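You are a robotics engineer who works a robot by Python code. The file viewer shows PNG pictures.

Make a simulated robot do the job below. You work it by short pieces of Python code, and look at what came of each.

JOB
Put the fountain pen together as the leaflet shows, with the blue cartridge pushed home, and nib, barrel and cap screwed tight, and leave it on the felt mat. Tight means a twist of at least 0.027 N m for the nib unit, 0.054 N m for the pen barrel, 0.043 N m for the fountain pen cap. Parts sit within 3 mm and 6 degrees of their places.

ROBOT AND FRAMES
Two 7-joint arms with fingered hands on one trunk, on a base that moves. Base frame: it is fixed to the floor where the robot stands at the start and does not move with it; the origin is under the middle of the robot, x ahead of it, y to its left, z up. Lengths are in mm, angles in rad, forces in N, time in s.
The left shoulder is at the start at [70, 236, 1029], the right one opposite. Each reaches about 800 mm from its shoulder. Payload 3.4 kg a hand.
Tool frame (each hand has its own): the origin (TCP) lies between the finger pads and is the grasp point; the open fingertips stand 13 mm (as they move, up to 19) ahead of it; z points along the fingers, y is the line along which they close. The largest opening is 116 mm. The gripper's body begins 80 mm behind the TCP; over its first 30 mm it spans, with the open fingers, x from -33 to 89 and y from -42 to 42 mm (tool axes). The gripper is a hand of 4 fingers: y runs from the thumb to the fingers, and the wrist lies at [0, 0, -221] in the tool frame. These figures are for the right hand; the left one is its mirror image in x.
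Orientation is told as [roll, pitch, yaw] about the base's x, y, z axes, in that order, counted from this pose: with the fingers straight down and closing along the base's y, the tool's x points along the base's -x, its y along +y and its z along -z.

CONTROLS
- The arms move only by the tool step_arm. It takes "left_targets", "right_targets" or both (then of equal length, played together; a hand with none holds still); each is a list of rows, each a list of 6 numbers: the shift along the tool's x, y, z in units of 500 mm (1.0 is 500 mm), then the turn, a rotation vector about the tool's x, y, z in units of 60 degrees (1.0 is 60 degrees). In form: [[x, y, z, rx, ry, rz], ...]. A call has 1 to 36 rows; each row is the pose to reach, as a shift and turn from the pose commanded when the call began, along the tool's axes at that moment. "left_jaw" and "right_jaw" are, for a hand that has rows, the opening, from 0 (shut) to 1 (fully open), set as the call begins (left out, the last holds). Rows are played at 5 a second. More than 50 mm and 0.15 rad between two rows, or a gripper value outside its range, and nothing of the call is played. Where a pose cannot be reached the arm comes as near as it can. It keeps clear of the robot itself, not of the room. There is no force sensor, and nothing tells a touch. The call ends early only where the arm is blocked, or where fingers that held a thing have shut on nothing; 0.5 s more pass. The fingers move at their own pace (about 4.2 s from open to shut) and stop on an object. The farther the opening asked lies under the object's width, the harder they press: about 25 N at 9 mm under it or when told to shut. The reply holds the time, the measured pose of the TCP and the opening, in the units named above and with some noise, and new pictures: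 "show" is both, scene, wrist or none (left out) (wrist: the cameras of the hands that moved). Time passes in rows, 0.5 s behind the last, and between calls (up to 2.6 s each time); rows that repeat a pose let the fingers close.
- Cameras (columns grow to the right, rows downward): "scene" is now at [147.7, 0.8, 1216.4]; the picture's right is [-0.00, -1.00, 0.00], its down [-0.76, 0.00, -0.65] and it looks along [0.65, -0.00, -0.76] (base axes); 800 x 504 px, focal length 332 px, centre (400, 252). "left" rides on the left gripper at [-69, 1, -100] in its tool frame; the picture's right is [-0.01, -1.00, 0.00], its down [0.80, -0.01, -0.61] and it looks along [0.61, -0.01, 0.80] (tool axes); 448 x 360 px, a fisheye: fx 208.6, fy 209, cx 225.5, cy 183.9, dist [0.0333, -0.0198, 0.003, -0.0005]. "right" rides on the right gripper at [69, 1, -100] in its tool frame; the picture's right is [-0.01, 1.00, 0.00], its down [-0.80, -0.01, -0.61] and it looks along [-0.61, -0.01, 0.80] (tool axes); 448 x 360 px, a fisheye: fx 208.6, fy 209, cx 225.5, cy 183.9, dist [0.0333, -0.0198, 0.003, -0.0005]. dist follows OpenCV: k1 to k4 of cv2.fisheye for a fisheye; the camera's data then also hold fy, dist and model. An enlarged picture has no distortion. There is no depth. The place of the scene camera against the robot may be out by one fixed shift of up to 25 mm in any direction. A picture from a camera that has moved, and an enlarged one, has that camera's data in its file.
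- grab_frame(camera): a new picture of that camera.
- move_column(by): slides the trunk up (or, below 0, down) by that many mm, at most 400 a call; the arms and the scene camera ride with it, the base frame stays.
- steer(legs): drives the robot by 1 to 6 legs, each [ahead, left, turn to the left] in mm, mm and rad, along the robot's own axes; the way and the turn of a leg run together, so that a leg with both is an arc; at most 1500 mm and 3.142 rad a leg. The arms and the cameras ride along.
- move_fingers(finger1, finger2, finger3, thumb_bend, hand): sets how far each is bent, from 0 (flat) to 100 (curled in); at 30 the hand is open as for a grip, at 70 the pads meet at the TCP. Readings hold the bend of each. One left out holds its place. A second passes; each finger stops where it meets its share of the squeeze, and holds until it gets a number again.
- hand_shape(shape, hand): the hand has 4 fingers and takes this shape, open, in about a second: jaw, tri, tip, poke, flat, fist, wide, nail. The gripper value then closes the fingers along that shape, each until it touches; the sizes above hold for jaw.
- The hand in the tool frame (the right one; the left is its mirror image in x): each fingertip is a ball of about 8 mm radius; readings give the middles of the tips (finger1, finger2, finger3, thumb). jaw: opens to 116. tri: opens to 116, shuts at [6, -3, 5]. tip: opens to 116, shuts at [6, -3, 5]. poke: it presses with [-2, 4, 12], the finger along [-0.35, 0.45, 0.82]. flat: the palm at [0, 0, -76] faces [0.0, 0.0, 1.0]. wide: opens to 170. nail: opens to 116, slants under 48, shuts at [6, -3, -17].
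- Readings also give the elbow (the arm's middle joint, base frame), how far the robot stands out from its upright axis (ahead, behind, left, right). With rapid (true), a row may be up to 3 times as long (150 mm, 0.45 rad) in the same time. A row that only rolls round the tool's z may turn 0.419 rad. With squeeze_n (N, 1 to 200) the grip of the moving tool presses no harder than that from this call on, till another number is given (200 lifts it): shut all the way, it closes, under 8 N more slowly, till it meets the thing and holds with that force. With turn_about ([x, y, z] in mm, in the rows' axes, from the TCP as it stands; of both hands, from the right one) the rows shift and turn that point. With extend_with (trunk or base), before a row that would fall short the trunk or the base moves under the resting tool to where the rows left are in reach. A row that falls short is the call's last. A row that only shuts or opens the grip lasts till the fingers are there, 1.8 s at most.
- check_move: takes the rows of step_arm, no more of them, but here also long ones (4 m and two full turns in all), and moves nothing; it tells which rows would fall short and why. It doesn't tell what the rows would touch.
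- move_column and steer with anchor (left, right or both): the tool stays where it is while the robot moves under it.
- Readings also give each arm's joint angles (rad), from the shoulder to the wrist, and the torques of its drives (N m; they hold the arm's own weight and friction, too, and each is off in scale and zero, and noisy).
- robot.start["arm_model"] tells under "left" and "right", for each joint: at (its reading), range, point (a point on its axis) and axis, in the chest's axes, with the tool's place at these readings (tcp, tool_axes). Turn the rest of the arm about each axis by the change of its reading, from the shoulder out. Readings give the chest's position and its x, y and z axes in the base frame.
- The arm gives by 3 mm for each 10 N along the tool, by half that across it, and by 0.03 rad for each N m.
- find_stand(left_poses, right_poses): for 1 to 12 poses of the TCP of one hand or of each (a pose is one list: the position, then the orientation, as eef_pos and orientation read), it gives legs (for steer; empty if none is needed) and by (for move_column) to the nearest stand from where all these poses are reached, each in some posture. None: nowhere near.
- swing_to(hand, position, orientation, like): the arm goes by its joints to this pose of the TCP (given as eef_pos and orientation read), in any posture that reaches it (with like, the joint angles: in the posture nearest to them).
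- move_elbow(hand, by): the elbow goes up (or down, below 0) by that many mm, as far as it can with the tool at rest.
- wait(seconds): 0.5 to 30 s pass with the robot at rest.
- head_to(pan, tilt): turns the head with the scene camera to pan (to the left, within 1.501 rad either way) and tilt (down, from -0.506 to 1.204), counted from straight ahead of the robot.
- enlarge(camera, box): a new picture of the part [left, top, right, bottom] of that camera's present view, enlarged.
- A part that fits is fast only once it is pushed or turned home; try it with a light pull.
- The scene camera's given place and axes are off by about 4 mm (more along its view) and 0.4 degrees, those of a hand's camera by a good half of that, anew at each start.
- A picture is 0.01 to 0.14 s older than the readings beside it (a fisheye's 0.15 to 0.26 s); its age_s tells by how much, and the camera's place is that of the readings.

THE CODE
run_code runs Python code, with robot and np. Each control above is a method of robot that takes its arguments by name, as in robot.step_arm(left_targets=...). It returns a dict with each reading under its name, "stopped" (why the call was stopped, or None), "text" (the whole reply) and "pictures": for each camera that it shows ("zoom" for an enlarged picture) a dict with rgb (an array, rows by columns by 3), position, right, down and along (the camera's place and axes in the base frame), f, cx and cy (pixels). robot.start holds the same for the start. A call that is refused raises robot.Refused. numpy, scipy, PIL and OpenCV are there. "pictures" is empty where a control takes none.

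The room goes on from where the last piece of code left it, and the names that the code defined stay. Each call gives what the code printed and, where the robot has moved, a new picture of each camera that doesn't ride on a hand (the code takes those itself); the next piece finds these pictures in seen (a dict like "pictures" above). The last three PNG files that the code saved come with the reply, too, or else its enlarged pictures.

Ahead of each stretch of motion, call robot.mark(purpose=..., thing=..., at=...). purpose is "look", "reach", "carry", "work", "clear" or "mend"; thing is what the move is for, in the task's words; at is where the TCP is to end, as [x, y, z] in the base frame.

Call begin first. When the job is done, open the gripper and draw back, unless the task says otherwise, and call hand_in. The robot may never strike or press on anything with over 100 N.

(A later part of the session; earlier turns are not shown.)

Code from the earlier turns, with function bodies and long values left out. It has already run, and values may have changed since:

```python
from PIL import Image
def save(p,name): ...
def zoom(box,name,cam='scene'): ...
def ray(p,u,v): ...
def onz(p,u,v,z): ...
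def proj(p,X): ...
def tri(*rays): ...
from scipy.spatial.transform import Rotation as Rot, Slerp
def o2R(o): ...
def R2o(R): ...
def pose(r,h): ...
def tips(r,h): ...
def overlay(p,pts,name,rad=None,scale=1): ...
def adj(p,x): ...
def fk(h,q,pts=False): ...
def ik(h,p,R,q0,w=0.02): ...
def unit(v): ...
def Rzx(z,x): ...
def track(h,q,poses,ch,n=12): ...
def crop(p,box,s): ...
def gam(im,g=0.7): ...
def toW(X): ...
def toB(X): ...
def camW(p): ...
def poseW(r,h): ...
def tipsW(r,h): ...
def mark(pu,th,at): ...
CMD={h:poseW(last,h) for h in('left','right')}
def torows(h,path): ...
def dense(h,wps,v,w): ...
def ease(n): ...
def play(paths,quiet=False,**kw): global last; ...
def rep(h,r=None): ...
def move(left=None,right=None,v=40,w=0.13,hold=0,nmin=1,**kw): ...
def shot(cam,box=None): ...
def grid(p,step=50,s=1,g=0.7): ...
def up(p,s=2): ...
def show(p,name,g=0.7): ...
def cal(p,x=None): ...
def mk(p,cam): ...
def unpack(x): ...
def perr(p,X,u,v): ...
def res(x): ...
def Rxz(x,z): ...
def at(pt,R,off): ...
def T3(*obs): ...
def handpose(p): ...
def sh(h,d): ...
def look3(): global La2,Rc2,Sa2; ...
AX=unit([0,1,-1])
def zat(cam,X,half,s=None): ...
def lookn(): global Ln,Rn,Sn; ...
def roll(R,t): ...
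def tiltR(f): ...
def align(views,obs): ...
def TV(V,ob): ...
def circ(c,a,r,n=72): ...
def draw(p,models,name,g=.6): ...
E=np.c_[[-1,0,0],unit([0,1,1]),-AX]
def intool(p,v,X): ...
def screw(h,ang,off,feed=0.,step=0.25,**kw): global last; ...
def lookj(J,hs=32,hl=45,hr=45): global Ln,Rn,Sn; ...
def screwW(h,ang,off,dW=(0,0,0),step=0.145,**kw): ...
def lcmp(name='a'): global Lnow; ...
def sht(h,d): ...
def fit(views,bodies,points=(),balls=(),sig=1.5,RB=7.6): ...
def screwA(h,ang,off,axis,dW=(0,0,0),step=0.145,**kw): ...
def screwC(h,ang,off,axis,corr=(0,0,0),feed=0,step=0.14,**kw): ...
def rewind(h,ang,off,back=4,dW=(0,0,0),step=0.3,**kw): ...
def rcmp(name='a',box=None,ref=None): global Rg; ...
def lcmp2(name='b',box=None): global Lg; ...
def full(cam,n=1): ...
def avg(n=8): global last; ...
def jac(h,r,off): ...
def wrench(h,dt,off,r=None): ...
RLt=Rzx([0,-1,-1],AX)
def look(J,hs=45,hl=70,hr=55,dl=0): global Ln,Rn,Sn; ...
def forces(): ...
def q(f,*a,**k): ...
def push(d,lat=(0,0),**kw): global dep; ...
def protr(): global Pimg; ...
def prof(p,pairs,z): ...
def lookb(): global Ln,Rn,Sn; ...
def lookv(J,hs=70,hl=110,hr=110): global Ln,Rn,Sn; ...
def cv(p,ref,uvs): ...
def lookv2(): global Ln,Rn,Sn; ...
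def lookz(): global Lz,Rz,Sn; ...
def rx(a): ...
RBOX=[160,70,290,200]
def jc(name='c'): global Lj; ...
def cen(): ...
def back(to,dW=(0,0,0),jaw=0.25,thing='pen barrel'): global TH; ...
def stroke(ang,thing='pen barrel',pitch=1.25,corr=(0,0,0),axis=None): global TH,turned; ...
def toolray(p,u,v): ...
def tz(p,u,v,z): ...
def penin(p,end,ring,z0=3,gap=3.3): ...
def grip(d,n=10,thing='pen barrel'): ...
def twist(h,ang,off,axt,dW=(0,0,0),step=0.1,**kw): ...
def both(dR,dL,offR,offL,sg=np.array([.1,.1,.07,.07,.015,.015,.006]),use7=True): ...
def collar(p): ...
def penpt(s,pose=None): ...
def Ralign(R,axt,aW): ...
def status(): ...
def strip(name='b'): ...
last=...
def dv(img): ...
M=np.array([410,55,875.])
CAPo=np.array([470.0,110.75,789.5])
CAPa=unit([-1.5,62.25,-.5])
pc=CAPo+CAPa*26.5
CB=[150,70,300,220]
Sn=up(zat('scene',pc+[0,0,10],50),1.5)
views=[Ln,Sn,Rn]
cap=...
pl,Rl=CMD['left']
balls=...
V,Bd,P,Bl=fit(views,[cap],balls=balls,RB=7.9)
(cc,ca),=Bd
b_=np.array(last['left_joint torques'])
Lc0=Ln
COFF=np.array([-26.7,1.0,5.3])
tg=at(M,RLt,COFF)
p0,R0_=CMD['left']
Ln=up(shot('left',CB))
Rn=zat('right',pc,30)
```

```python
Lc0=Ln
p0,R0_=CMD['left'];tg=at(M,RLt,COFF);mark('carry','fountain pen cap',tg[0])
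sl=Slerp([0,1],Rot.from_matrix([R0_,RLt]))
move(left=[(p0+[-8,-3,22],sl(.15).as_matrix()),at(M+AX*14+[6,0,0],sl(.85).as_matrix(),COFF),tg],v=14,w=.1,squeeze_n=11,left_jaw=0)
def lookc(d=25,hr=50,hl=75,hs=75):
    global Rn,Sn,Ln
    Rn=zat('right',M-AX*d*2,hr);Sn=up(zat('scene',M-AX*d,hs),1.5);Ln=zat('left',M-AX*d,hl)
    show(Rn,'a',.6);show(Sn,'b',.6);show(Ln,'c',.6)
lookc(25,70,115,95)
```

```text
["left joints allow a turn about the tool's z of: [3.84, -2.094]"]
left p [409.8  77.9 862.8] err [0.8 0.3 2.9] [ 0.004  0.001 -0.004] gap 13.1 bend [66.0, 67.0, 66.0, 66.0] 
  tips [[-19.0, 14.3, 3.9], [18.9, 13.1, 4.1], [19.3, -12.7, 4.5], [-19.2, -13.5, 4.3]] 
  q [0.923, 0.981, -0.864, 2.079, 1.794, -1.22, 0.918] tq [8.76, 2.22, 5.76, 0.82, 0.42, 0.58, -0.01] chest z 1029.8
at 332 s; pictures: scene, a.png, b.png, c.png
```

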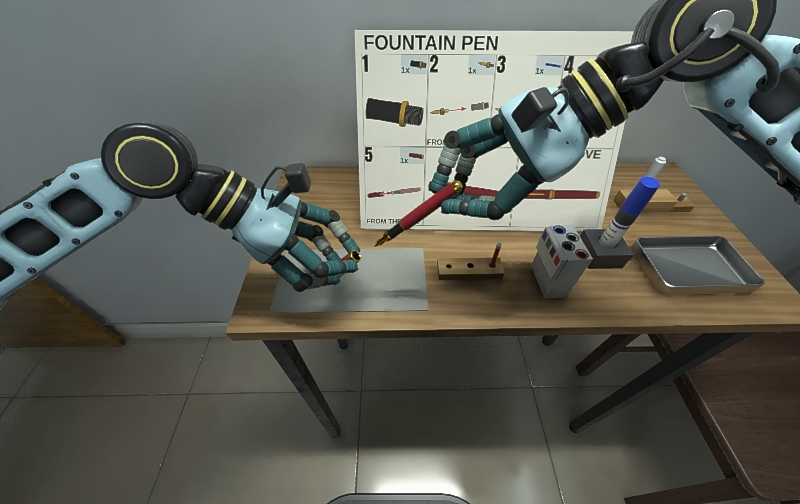

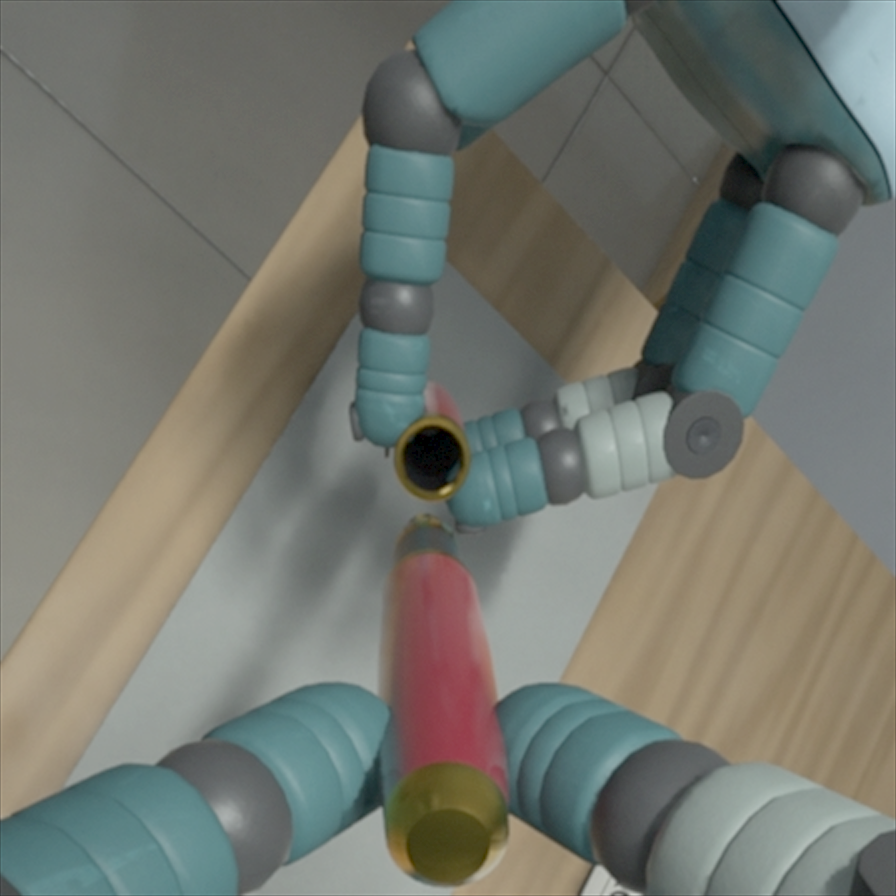

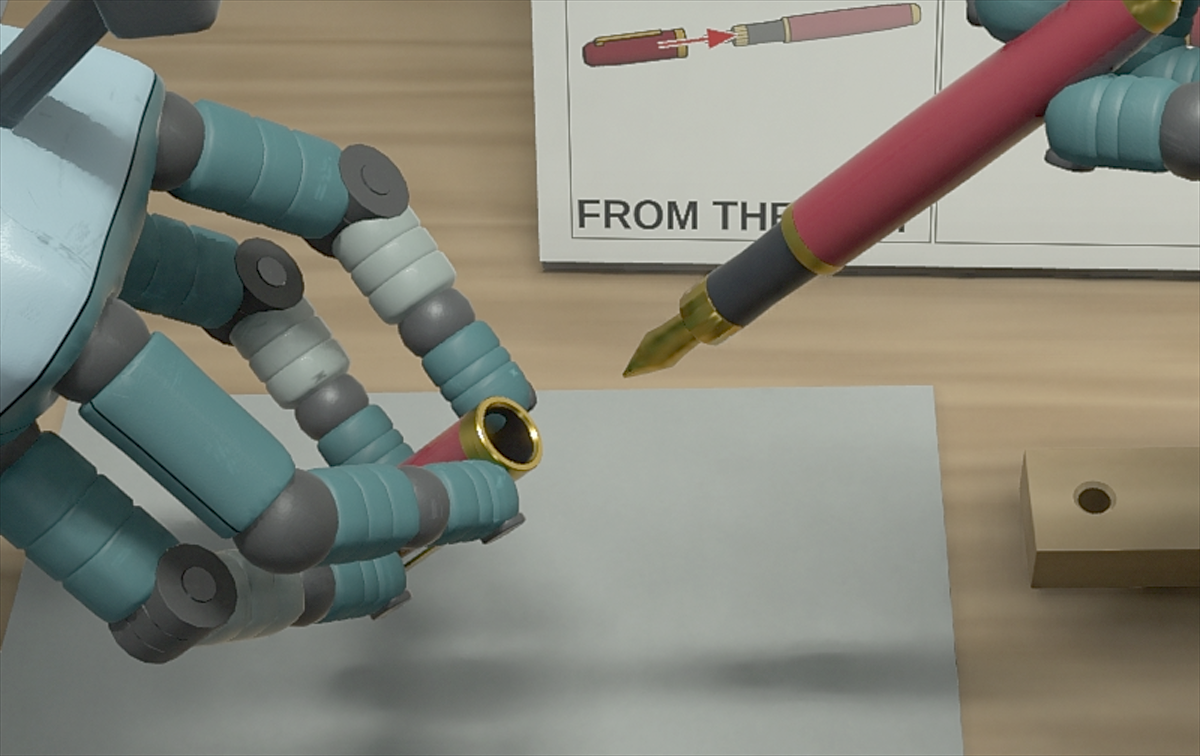

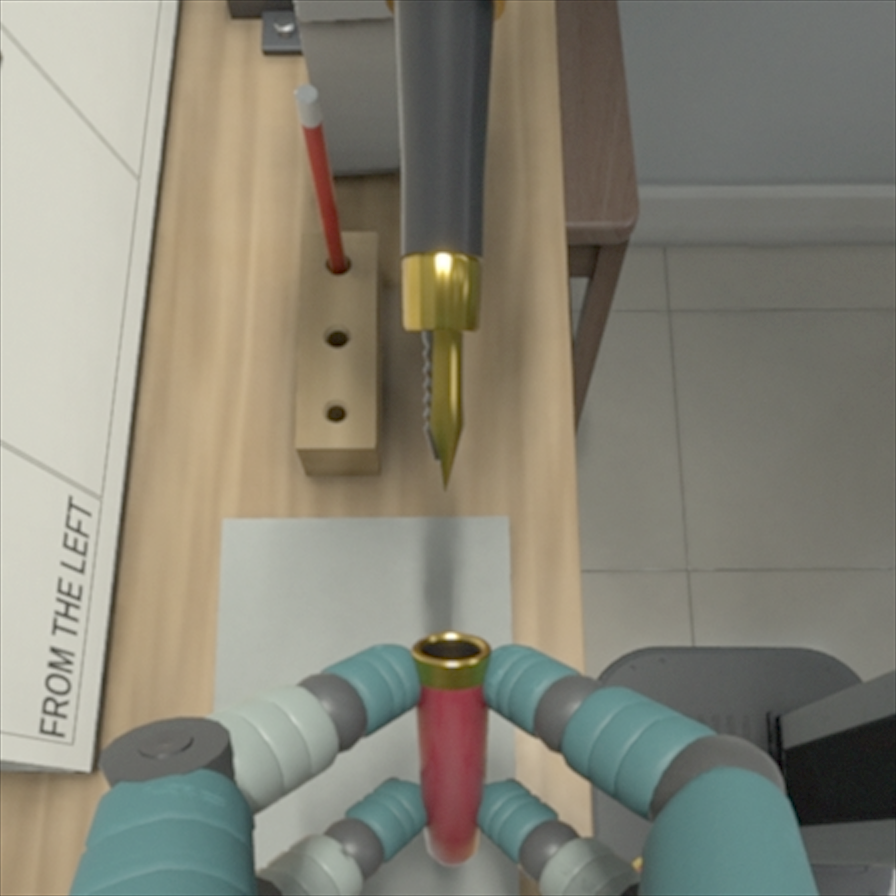

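```python
views=[Rn,Sn,Ln]
cap=(M,AX,[(0,0.4,8.35,[(394,458),(432,417),(470,458),(432,501)]),
 (1,0.4,8.35,[(472,425),(495,397),(530,412),(542,445),(520,472)]),(1,'side',8.1,[(430,443)]),
 (2,0.4,8.35,[(412,650),(430,635),(451,632),(473,635),(491,650)]),(2,6,8.35,[(425,686),(452,691),(480,686)]),(2,'side',8.0,[(420,760),(486,760)])])
pen=(penpt(25),-AX,[(0,80,3.9,[(406,846),(490,846),(448,810)]),(0,74.5,6.1,[(386,815),(404,779),(446,762),(490,779),(507,815)]),(0,-3,7.5,[(428,547),(402,559),(455,559)]),(0,-25,6.1,[(427,527)]),
 (1,'side',7.8,[(850,161),(920,110),(900,223),(970,170)]),(1,0,7.55,[(793,203),(797,232),(818,258),(838,268)]),(1,-3,7.5,[(782,222),(790,248),(812,271)]),(1,-25,6.05,[(706,283),(714,306),(733,324)]),
 (2,-25,6.05,[(405,255),(442,251),(480,256)]),(2,'side',6.05,[(396,40),(492,40),(401,240),(483,240)])])
V,Bd,P,Bl=fit(views,[cap,pen],points=[[None,(623,376),(445,491)]])
(cc,ca),(cb,ab)=Bd;print(cc,ca@E,cb,ab@E,P)
print('tip s',(P[0]-cb)@ab+25,'collar-mouth',(cb-ab*33-cc)@E,'tip-mouth',(P[0]-cc)@E)
print('cap in left tool',intool(Ln,V[2],cc),ca@handpose(Ln)[1]);print('pen in right tool',intool(Rn,V[0],cb+ab*56),-ab@handpose(Rn)[1],-ab@CMD['right'][1])
PEN=[(80,3.9),(74.5,6.1),(0,7.55),(-3,7.5),(-25,6.05),(-33.2,5.7)];CAPP=[(.4,8.35),(0,6.5),(6,8.35),(24,8.05),(41,7.85),(58,6)]
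for v,nm in zip(V,'abc'): draw(v,[(cc,ca,CAPP),(cb,ab,PEN)],nm)
```

```text
rms mm 0.332 max 1.59 at 35 cam shifts [ 0.9  0.1  0.5 -0.1 -0.4 -0.3 -0.7  0.2 -0.1]
[408.968  56.462 876.833] [ 0.007 -0.047 -0.999] [410.269  -6.167 932.793] [0.021 0.031 0.999] [[410.46   32.505 892.31 ]]
tip s -30.976082656550354 collar-mouth [-1.983 -5.73  50.878] tip-mouth [-1.491 -5.996 27.884]
cap in left tool [-26.624  -0.      3.753] [ 0.999 -0.007  0.053]
pen in right tool [19.508  1.542  3.873] [-0.037 -0.006  0.999] [-0.037 -0.004  0.999]
at 332 s; pictures: a.png, b.png, c.png
```

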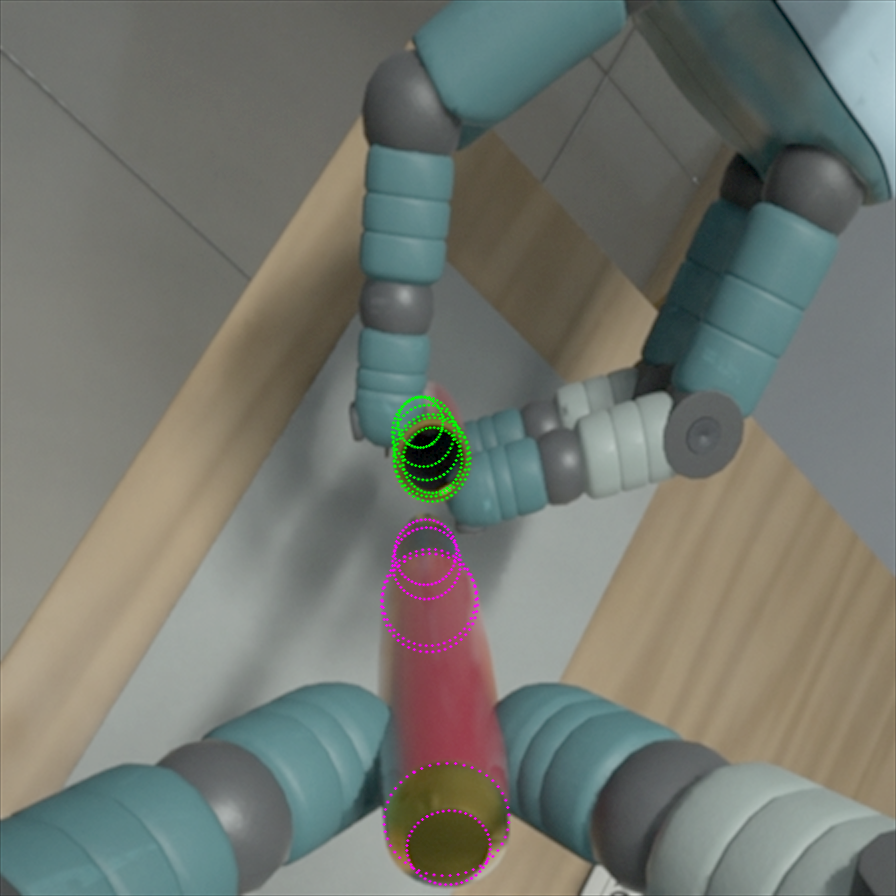

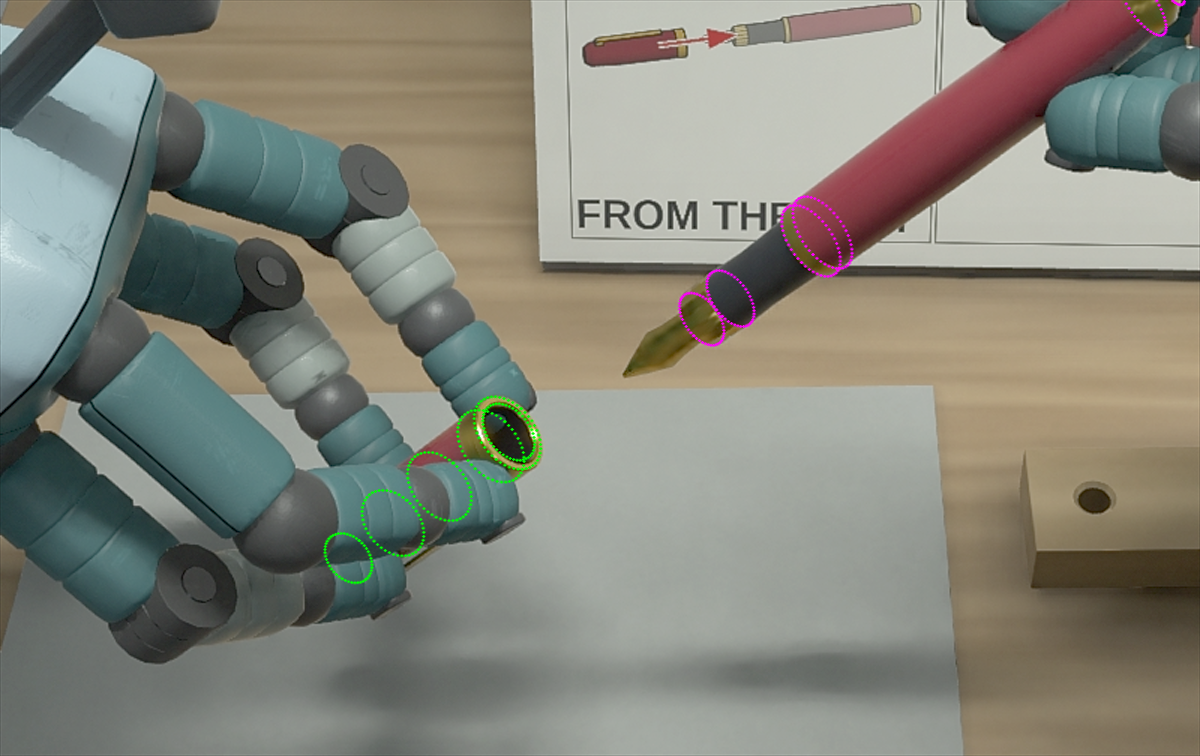

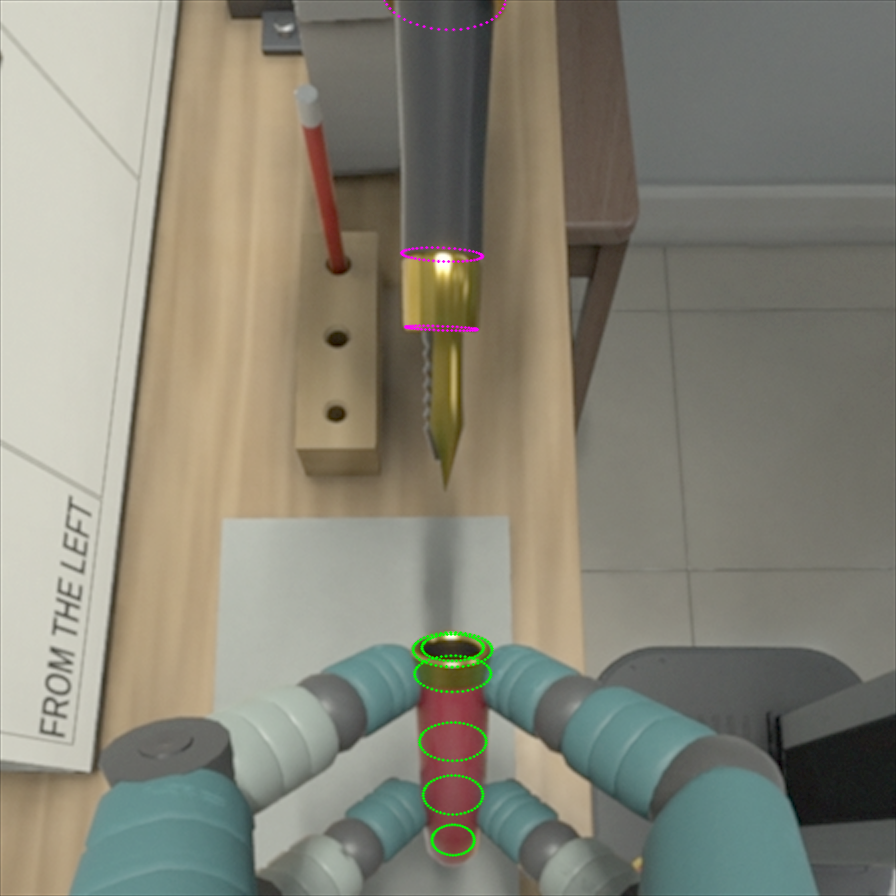

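```python
AXT=unit(-ab@CMD['right'][1]);p0,R0_=CMD['right']
COL=(cb-ab*33.2-p0)@R0_;print(COL)
Ra=Ralign(R0_,AXT,AX);Mc=cc.copy()
tg=at(Mc-AX*7,Ra,COL);mark('carry','fountain pen cap',at(Mc+AX*27,Ra,COL)[0])
base={h:np.array(last[h+'_joint torques']) for h in('left','right')}
move(right=[at(Mc-AX*32,Ra,COL),tg],v=6,w=.03,hold=1)
print(forces()[0])
Rn=zat('right',Mc-AX*15,35);Sn=up(zat('scene',Mc-AX*12,45),1.5);Ln=zat('left',Mc-AX*10,50)
show(Rn,'a',.55);show(Sn,'b',.55);show(Ln,'c',.55)
```

```text
[16.291  0.31  94.06 ]
["right joints allow a turn about the tool's z of: [5.934, -0.175]"]
right p [420.8 -24.5 936.5] err [-0.4  0.9 -0.4] [ 0.001 -0.003  0.003] gap 7.2 bend [66.0, 72.0, 72.0, 67.0] 
  tips [[18.6, 14.1, 4.3], [-18.7, 5.6, 4.0], [-20.0, -4.1, 2.8], [18.0, -10.2, 3.1]] 
  q [1.203, 0.819, -0.955, 1.983, -1.278, 1.258, -2.777] tq [9.37, 1.14, 6.41, 1.31, 0.29, -0.48, 0.03] chest z 1029.8
[ 0.26  -0.109  0.008 -0.097  0.006 -0.035]
at 334 s; pictures: scene, a.png, b.png, c.png
```

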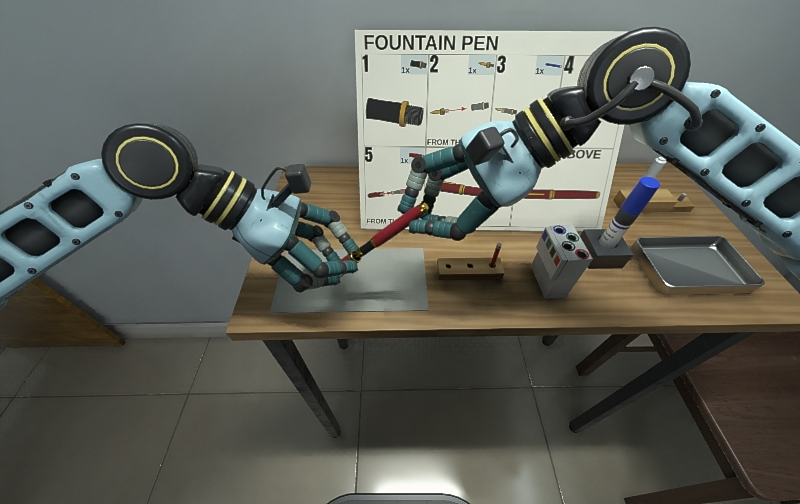

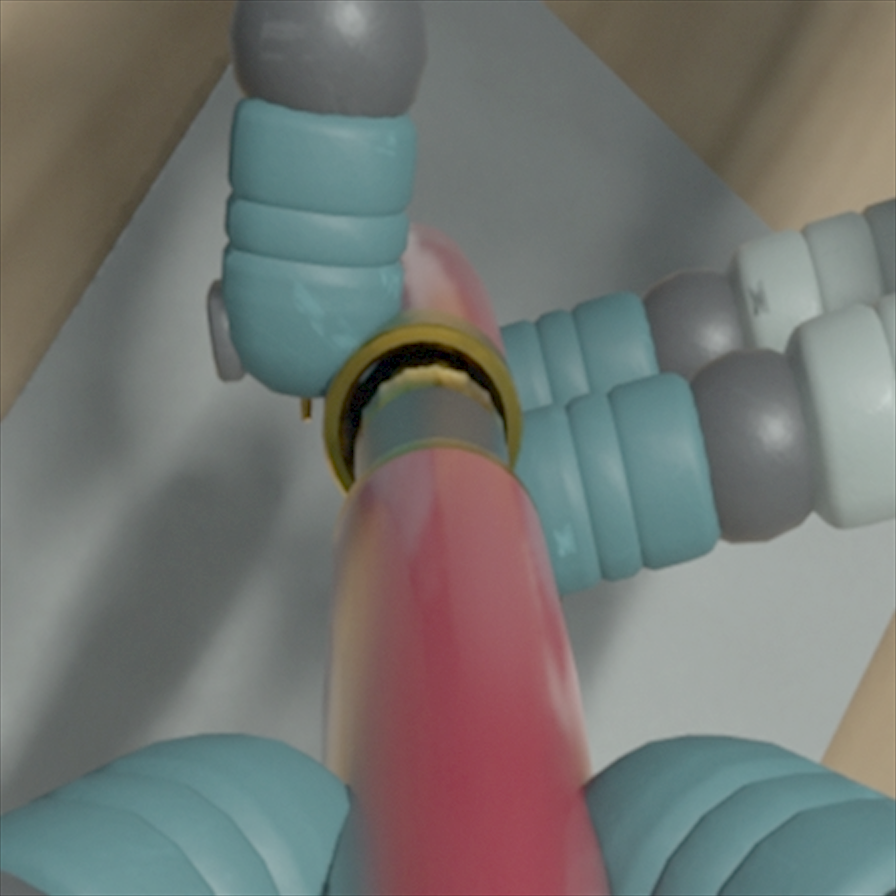

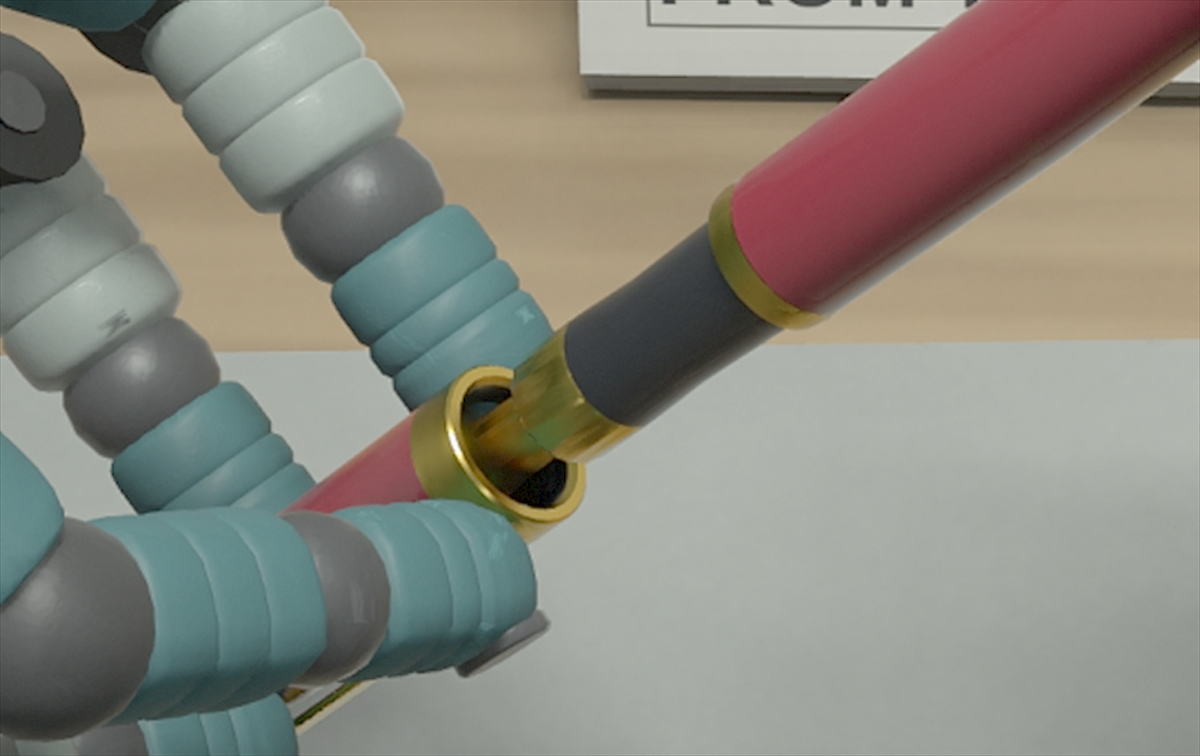

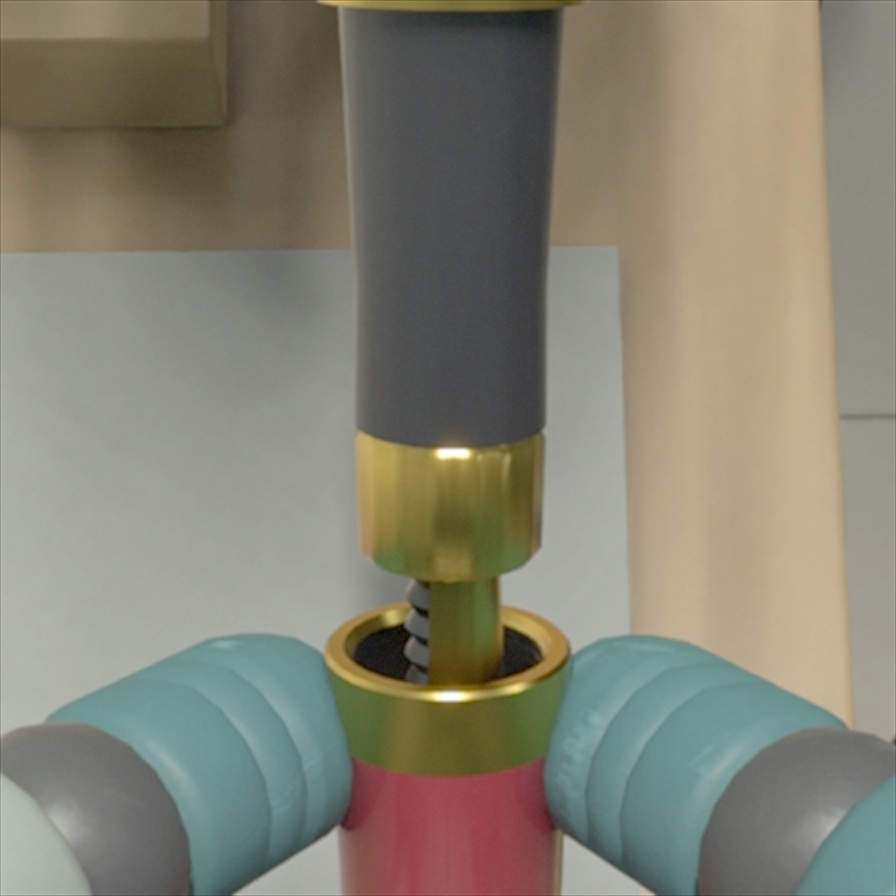

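```python
views=[Rn,Sn,Ln]
cap=(Mc,AX,[(0,0.4,8.35,[(323,430),(350,358),(422,322),(497,358),(523,430),(335,478)]),
 (1,0.4,8.35,[(490,365),(458,380),(560,522),(585,490)]),(1,'side',8.1,[(350,460),(400,421)]),
 (2,0.4,8.35,[(323,655),(345,620),(390,603),(510,604),(552,622),(572,657)]),(2,6,8.35,[(370,765),(448,777),(530,765)]),(2,'side',8.05,[(341,880),(557,880)])])
pen=(Mc-AX*40,-AX,[(0,-3,7.5,[(437,438),(385,455),(492,455)]),(0,-25,6.05,[(375,412),(430,386),(487,412)]),
 (1,'side',7.8,[(850,97),(950,22),(950,236),(1050,170)]),(1,'side',6.0,[(580,313),(690,235),(650,421),(770,337)]),(1,0,7.55,[(733,200),(745,252),(780,297),(818,316)]),(1,-3,7.5,[(709,220),(718,268),(750,308),(790,329)]),(1,-25,6.05,[(566,330),(570,370),(595,407),(635,427)]),
 (2,-25,6.05,[(365,433),(450,447),(537,433)]),(2,'side',6.05,[(356,420),(546,420),(339,20),(563,20)])])
V,Bd,P,Bl=fit(views,[cap,pen])
(cc,ca),(cb,ab)=Bd;print(cc,ca@E,cb,ab@E,P)
print('collar-mouth',(cb-ab*33.2-cc)@E)
for v,nm in zip(V,'abc'): draw(v,[(cc,ca,CAPP),(cb,ab,PEN)],nm)
```

```text
rms mm 0.116 max 0.41 at 8 cam shifts [ 0.7  1.4  0.1  0.3 -0.   0.8 -1.  -1.4 -1.1]
[407.855  56.054 878.648] [-0.001 -0.012 -1.   ] [408.02   28.595 906.846] [-0.009 -0.003  1.   ] []
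collar-mouth [0.131 0.636 6.157]
at 334 s; pictures: a.png, b.png, c.png
```

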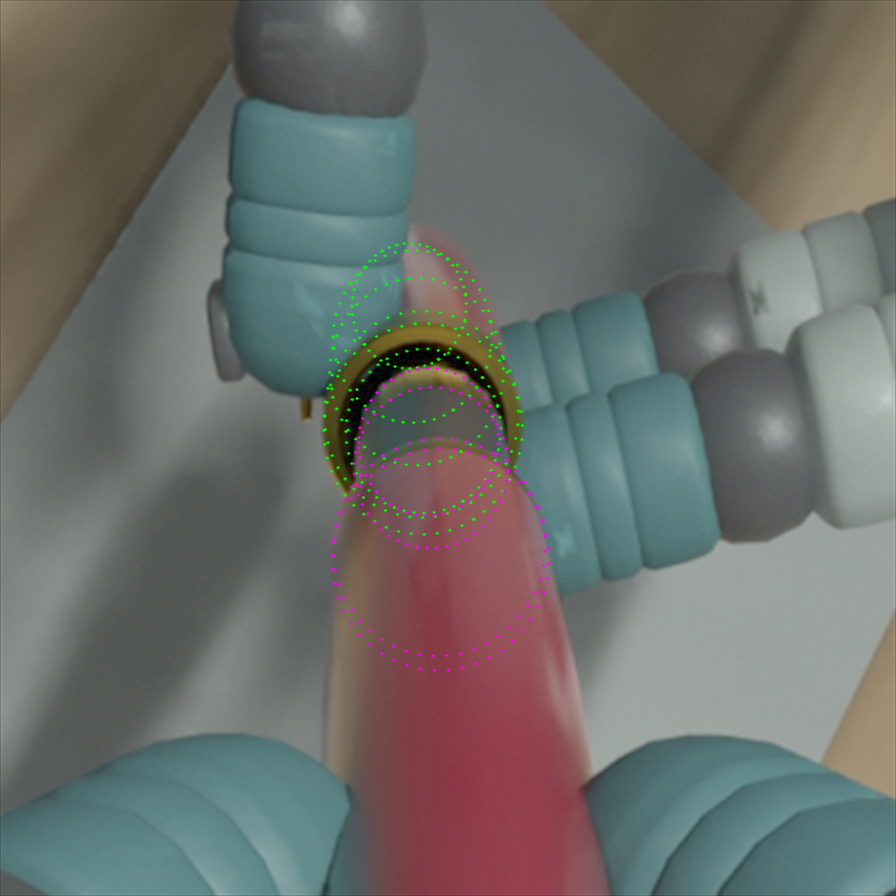

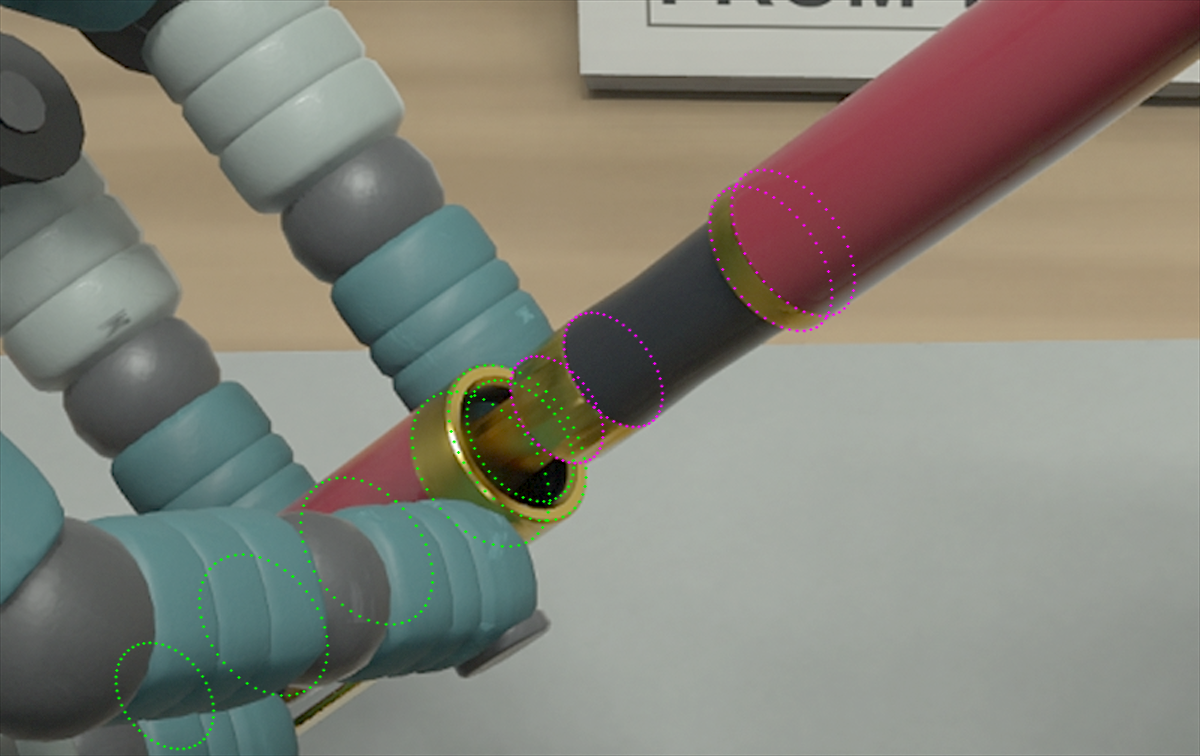

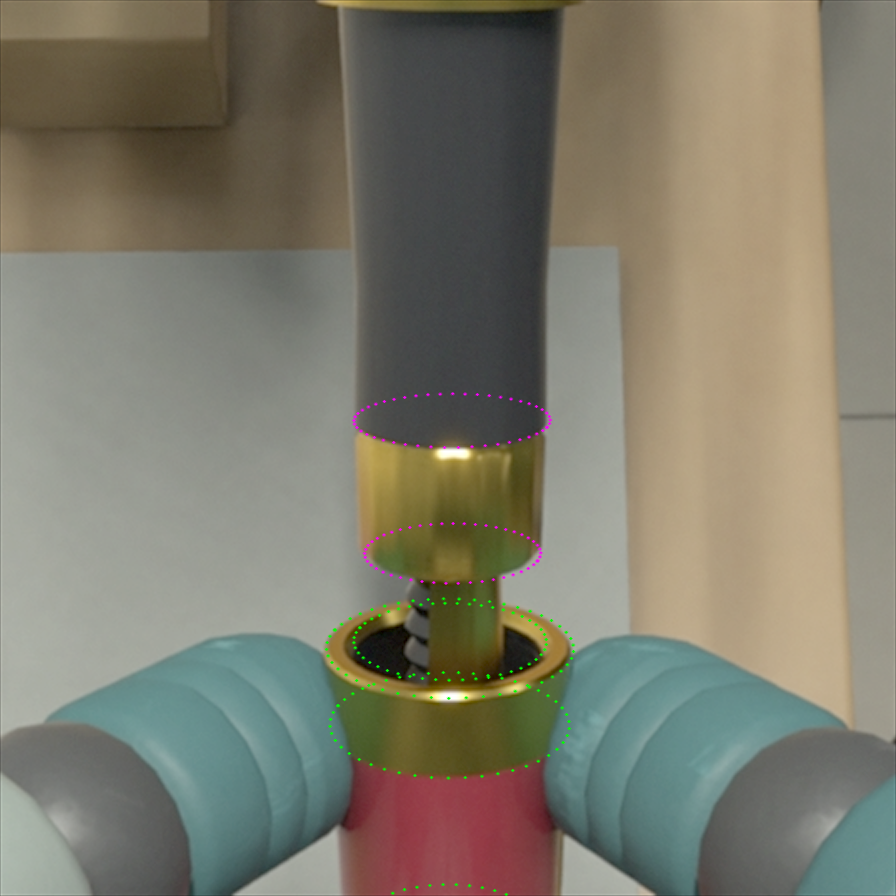

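```python
OFFB=np.array([19.5,1.55,5])
base={h:(base[h]+np.array(last[h+'_joint torques']))/2 for h in base}
c0=cen();R0_=CMD['right'][1];Rs=Ralign(R0_,[0,0,1],AX);sl=Slerp([0,1],Rot.from_matrix([R0_,Rs]));lat=E@[-.1,-.6,0]
def ins(d): return at(c0+lat*min(1,d/3)+AX*d,sl(np.clip((d-14)/16,0,1)).as_matrix(),OFFB)
mark('carry','fountain pen cap',ins(33)[0])
for ds in ([1.5,3.5,6,9],[12,15,18],[21.5,25.5,28.5,30.5],[32.5],[34]):
    q(play,{'right':[ins(d) for d in ds]});f=forces()[0];print(ds[-1],f)
    if f[0]<-1.5: break
dins=ds[-1]
JB=[196,105,256,165]
Lj0=up(shot('left',JB));Sn=up(zat('scene',Mc-AX*25,65),1.5);Rg0=up(shot('right',RBOX))
show(Rg0,'a',.55);show(Sn,'b',.55);show(Lj0,'c',.5)
```

```text
9 [ 0.101 -0.096 -0.507 -0.041  0.001 -0.026]
18 [ 0.121  0.116 -0.395 -0.013  0.001  0.007]
30.5 [ 0.033  0.06  -0.429 -0.028  0.    -0.001]
32.5 [ 0.403  0.242 -0.689 -0.029  0.001 -0.023]
34 [-1.389  0.038 -0.401 -0.073 -0.    -0.038]
at 340 s; pictures: scene, a.png, b.png, c.png
```

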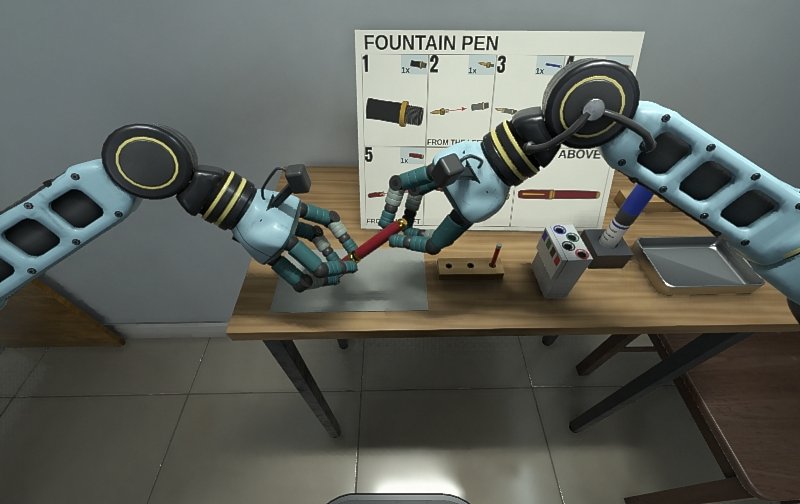

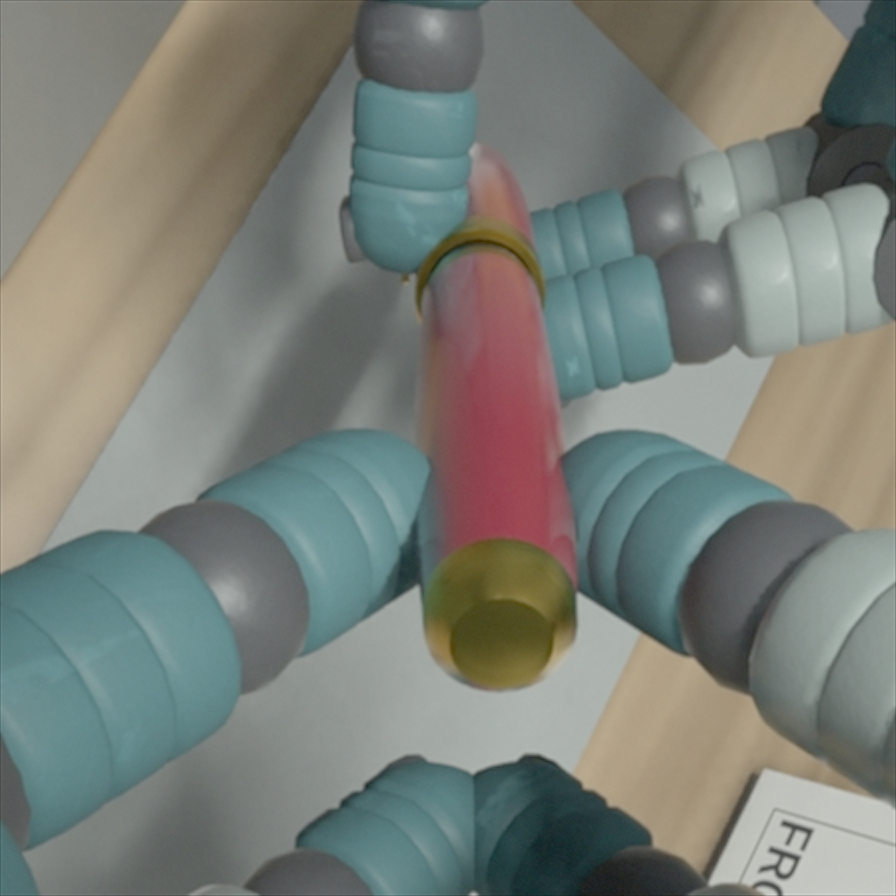

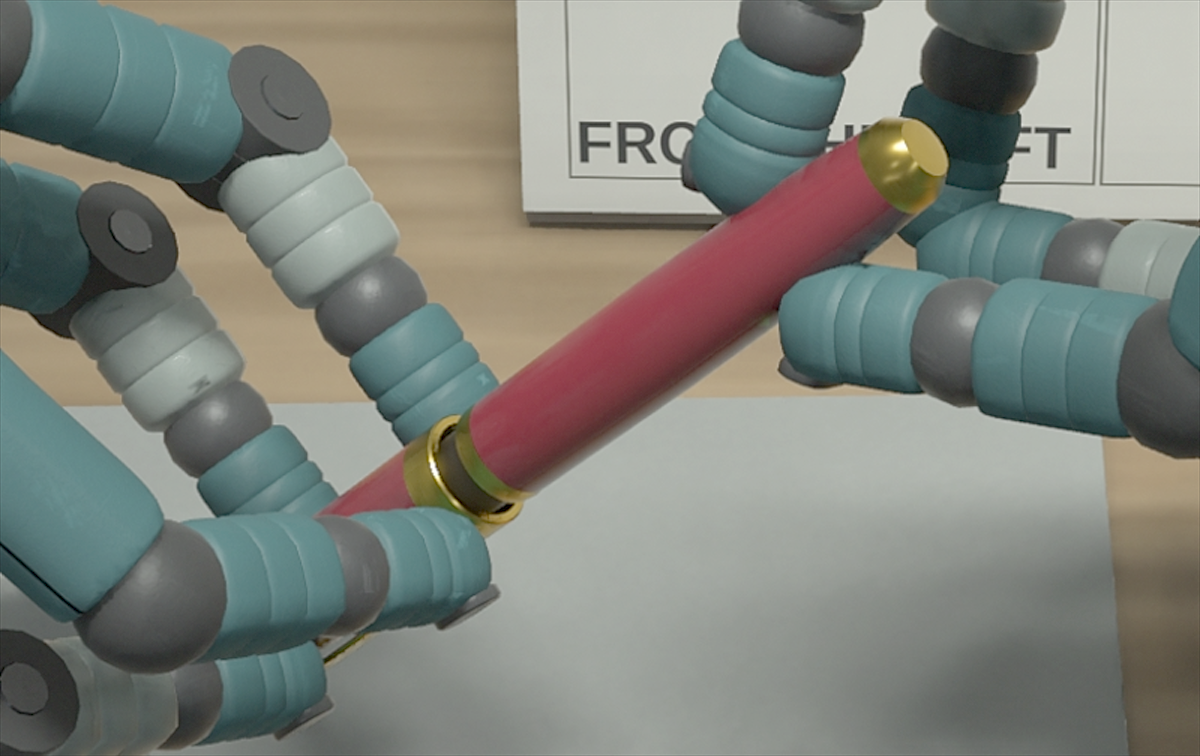

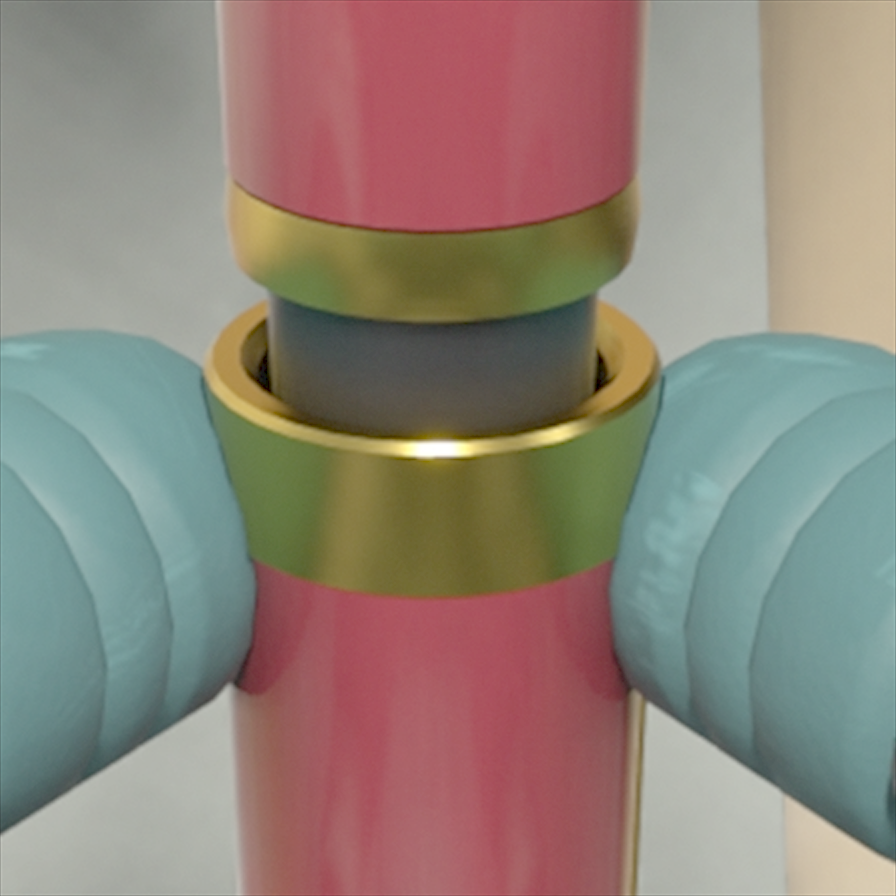

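```python
turned=0;TH=-3.85
stroke(3.1,thing='fountain pen cap')
rcmp('a');jc('b')
```

```text
TH -0.75 turned 3.10 tq7 0.0 L [-0.517  0.041 -0.58  -0.04   0.004 -0.028]
at 346 s; pictures: scene, a.png, b.png
```

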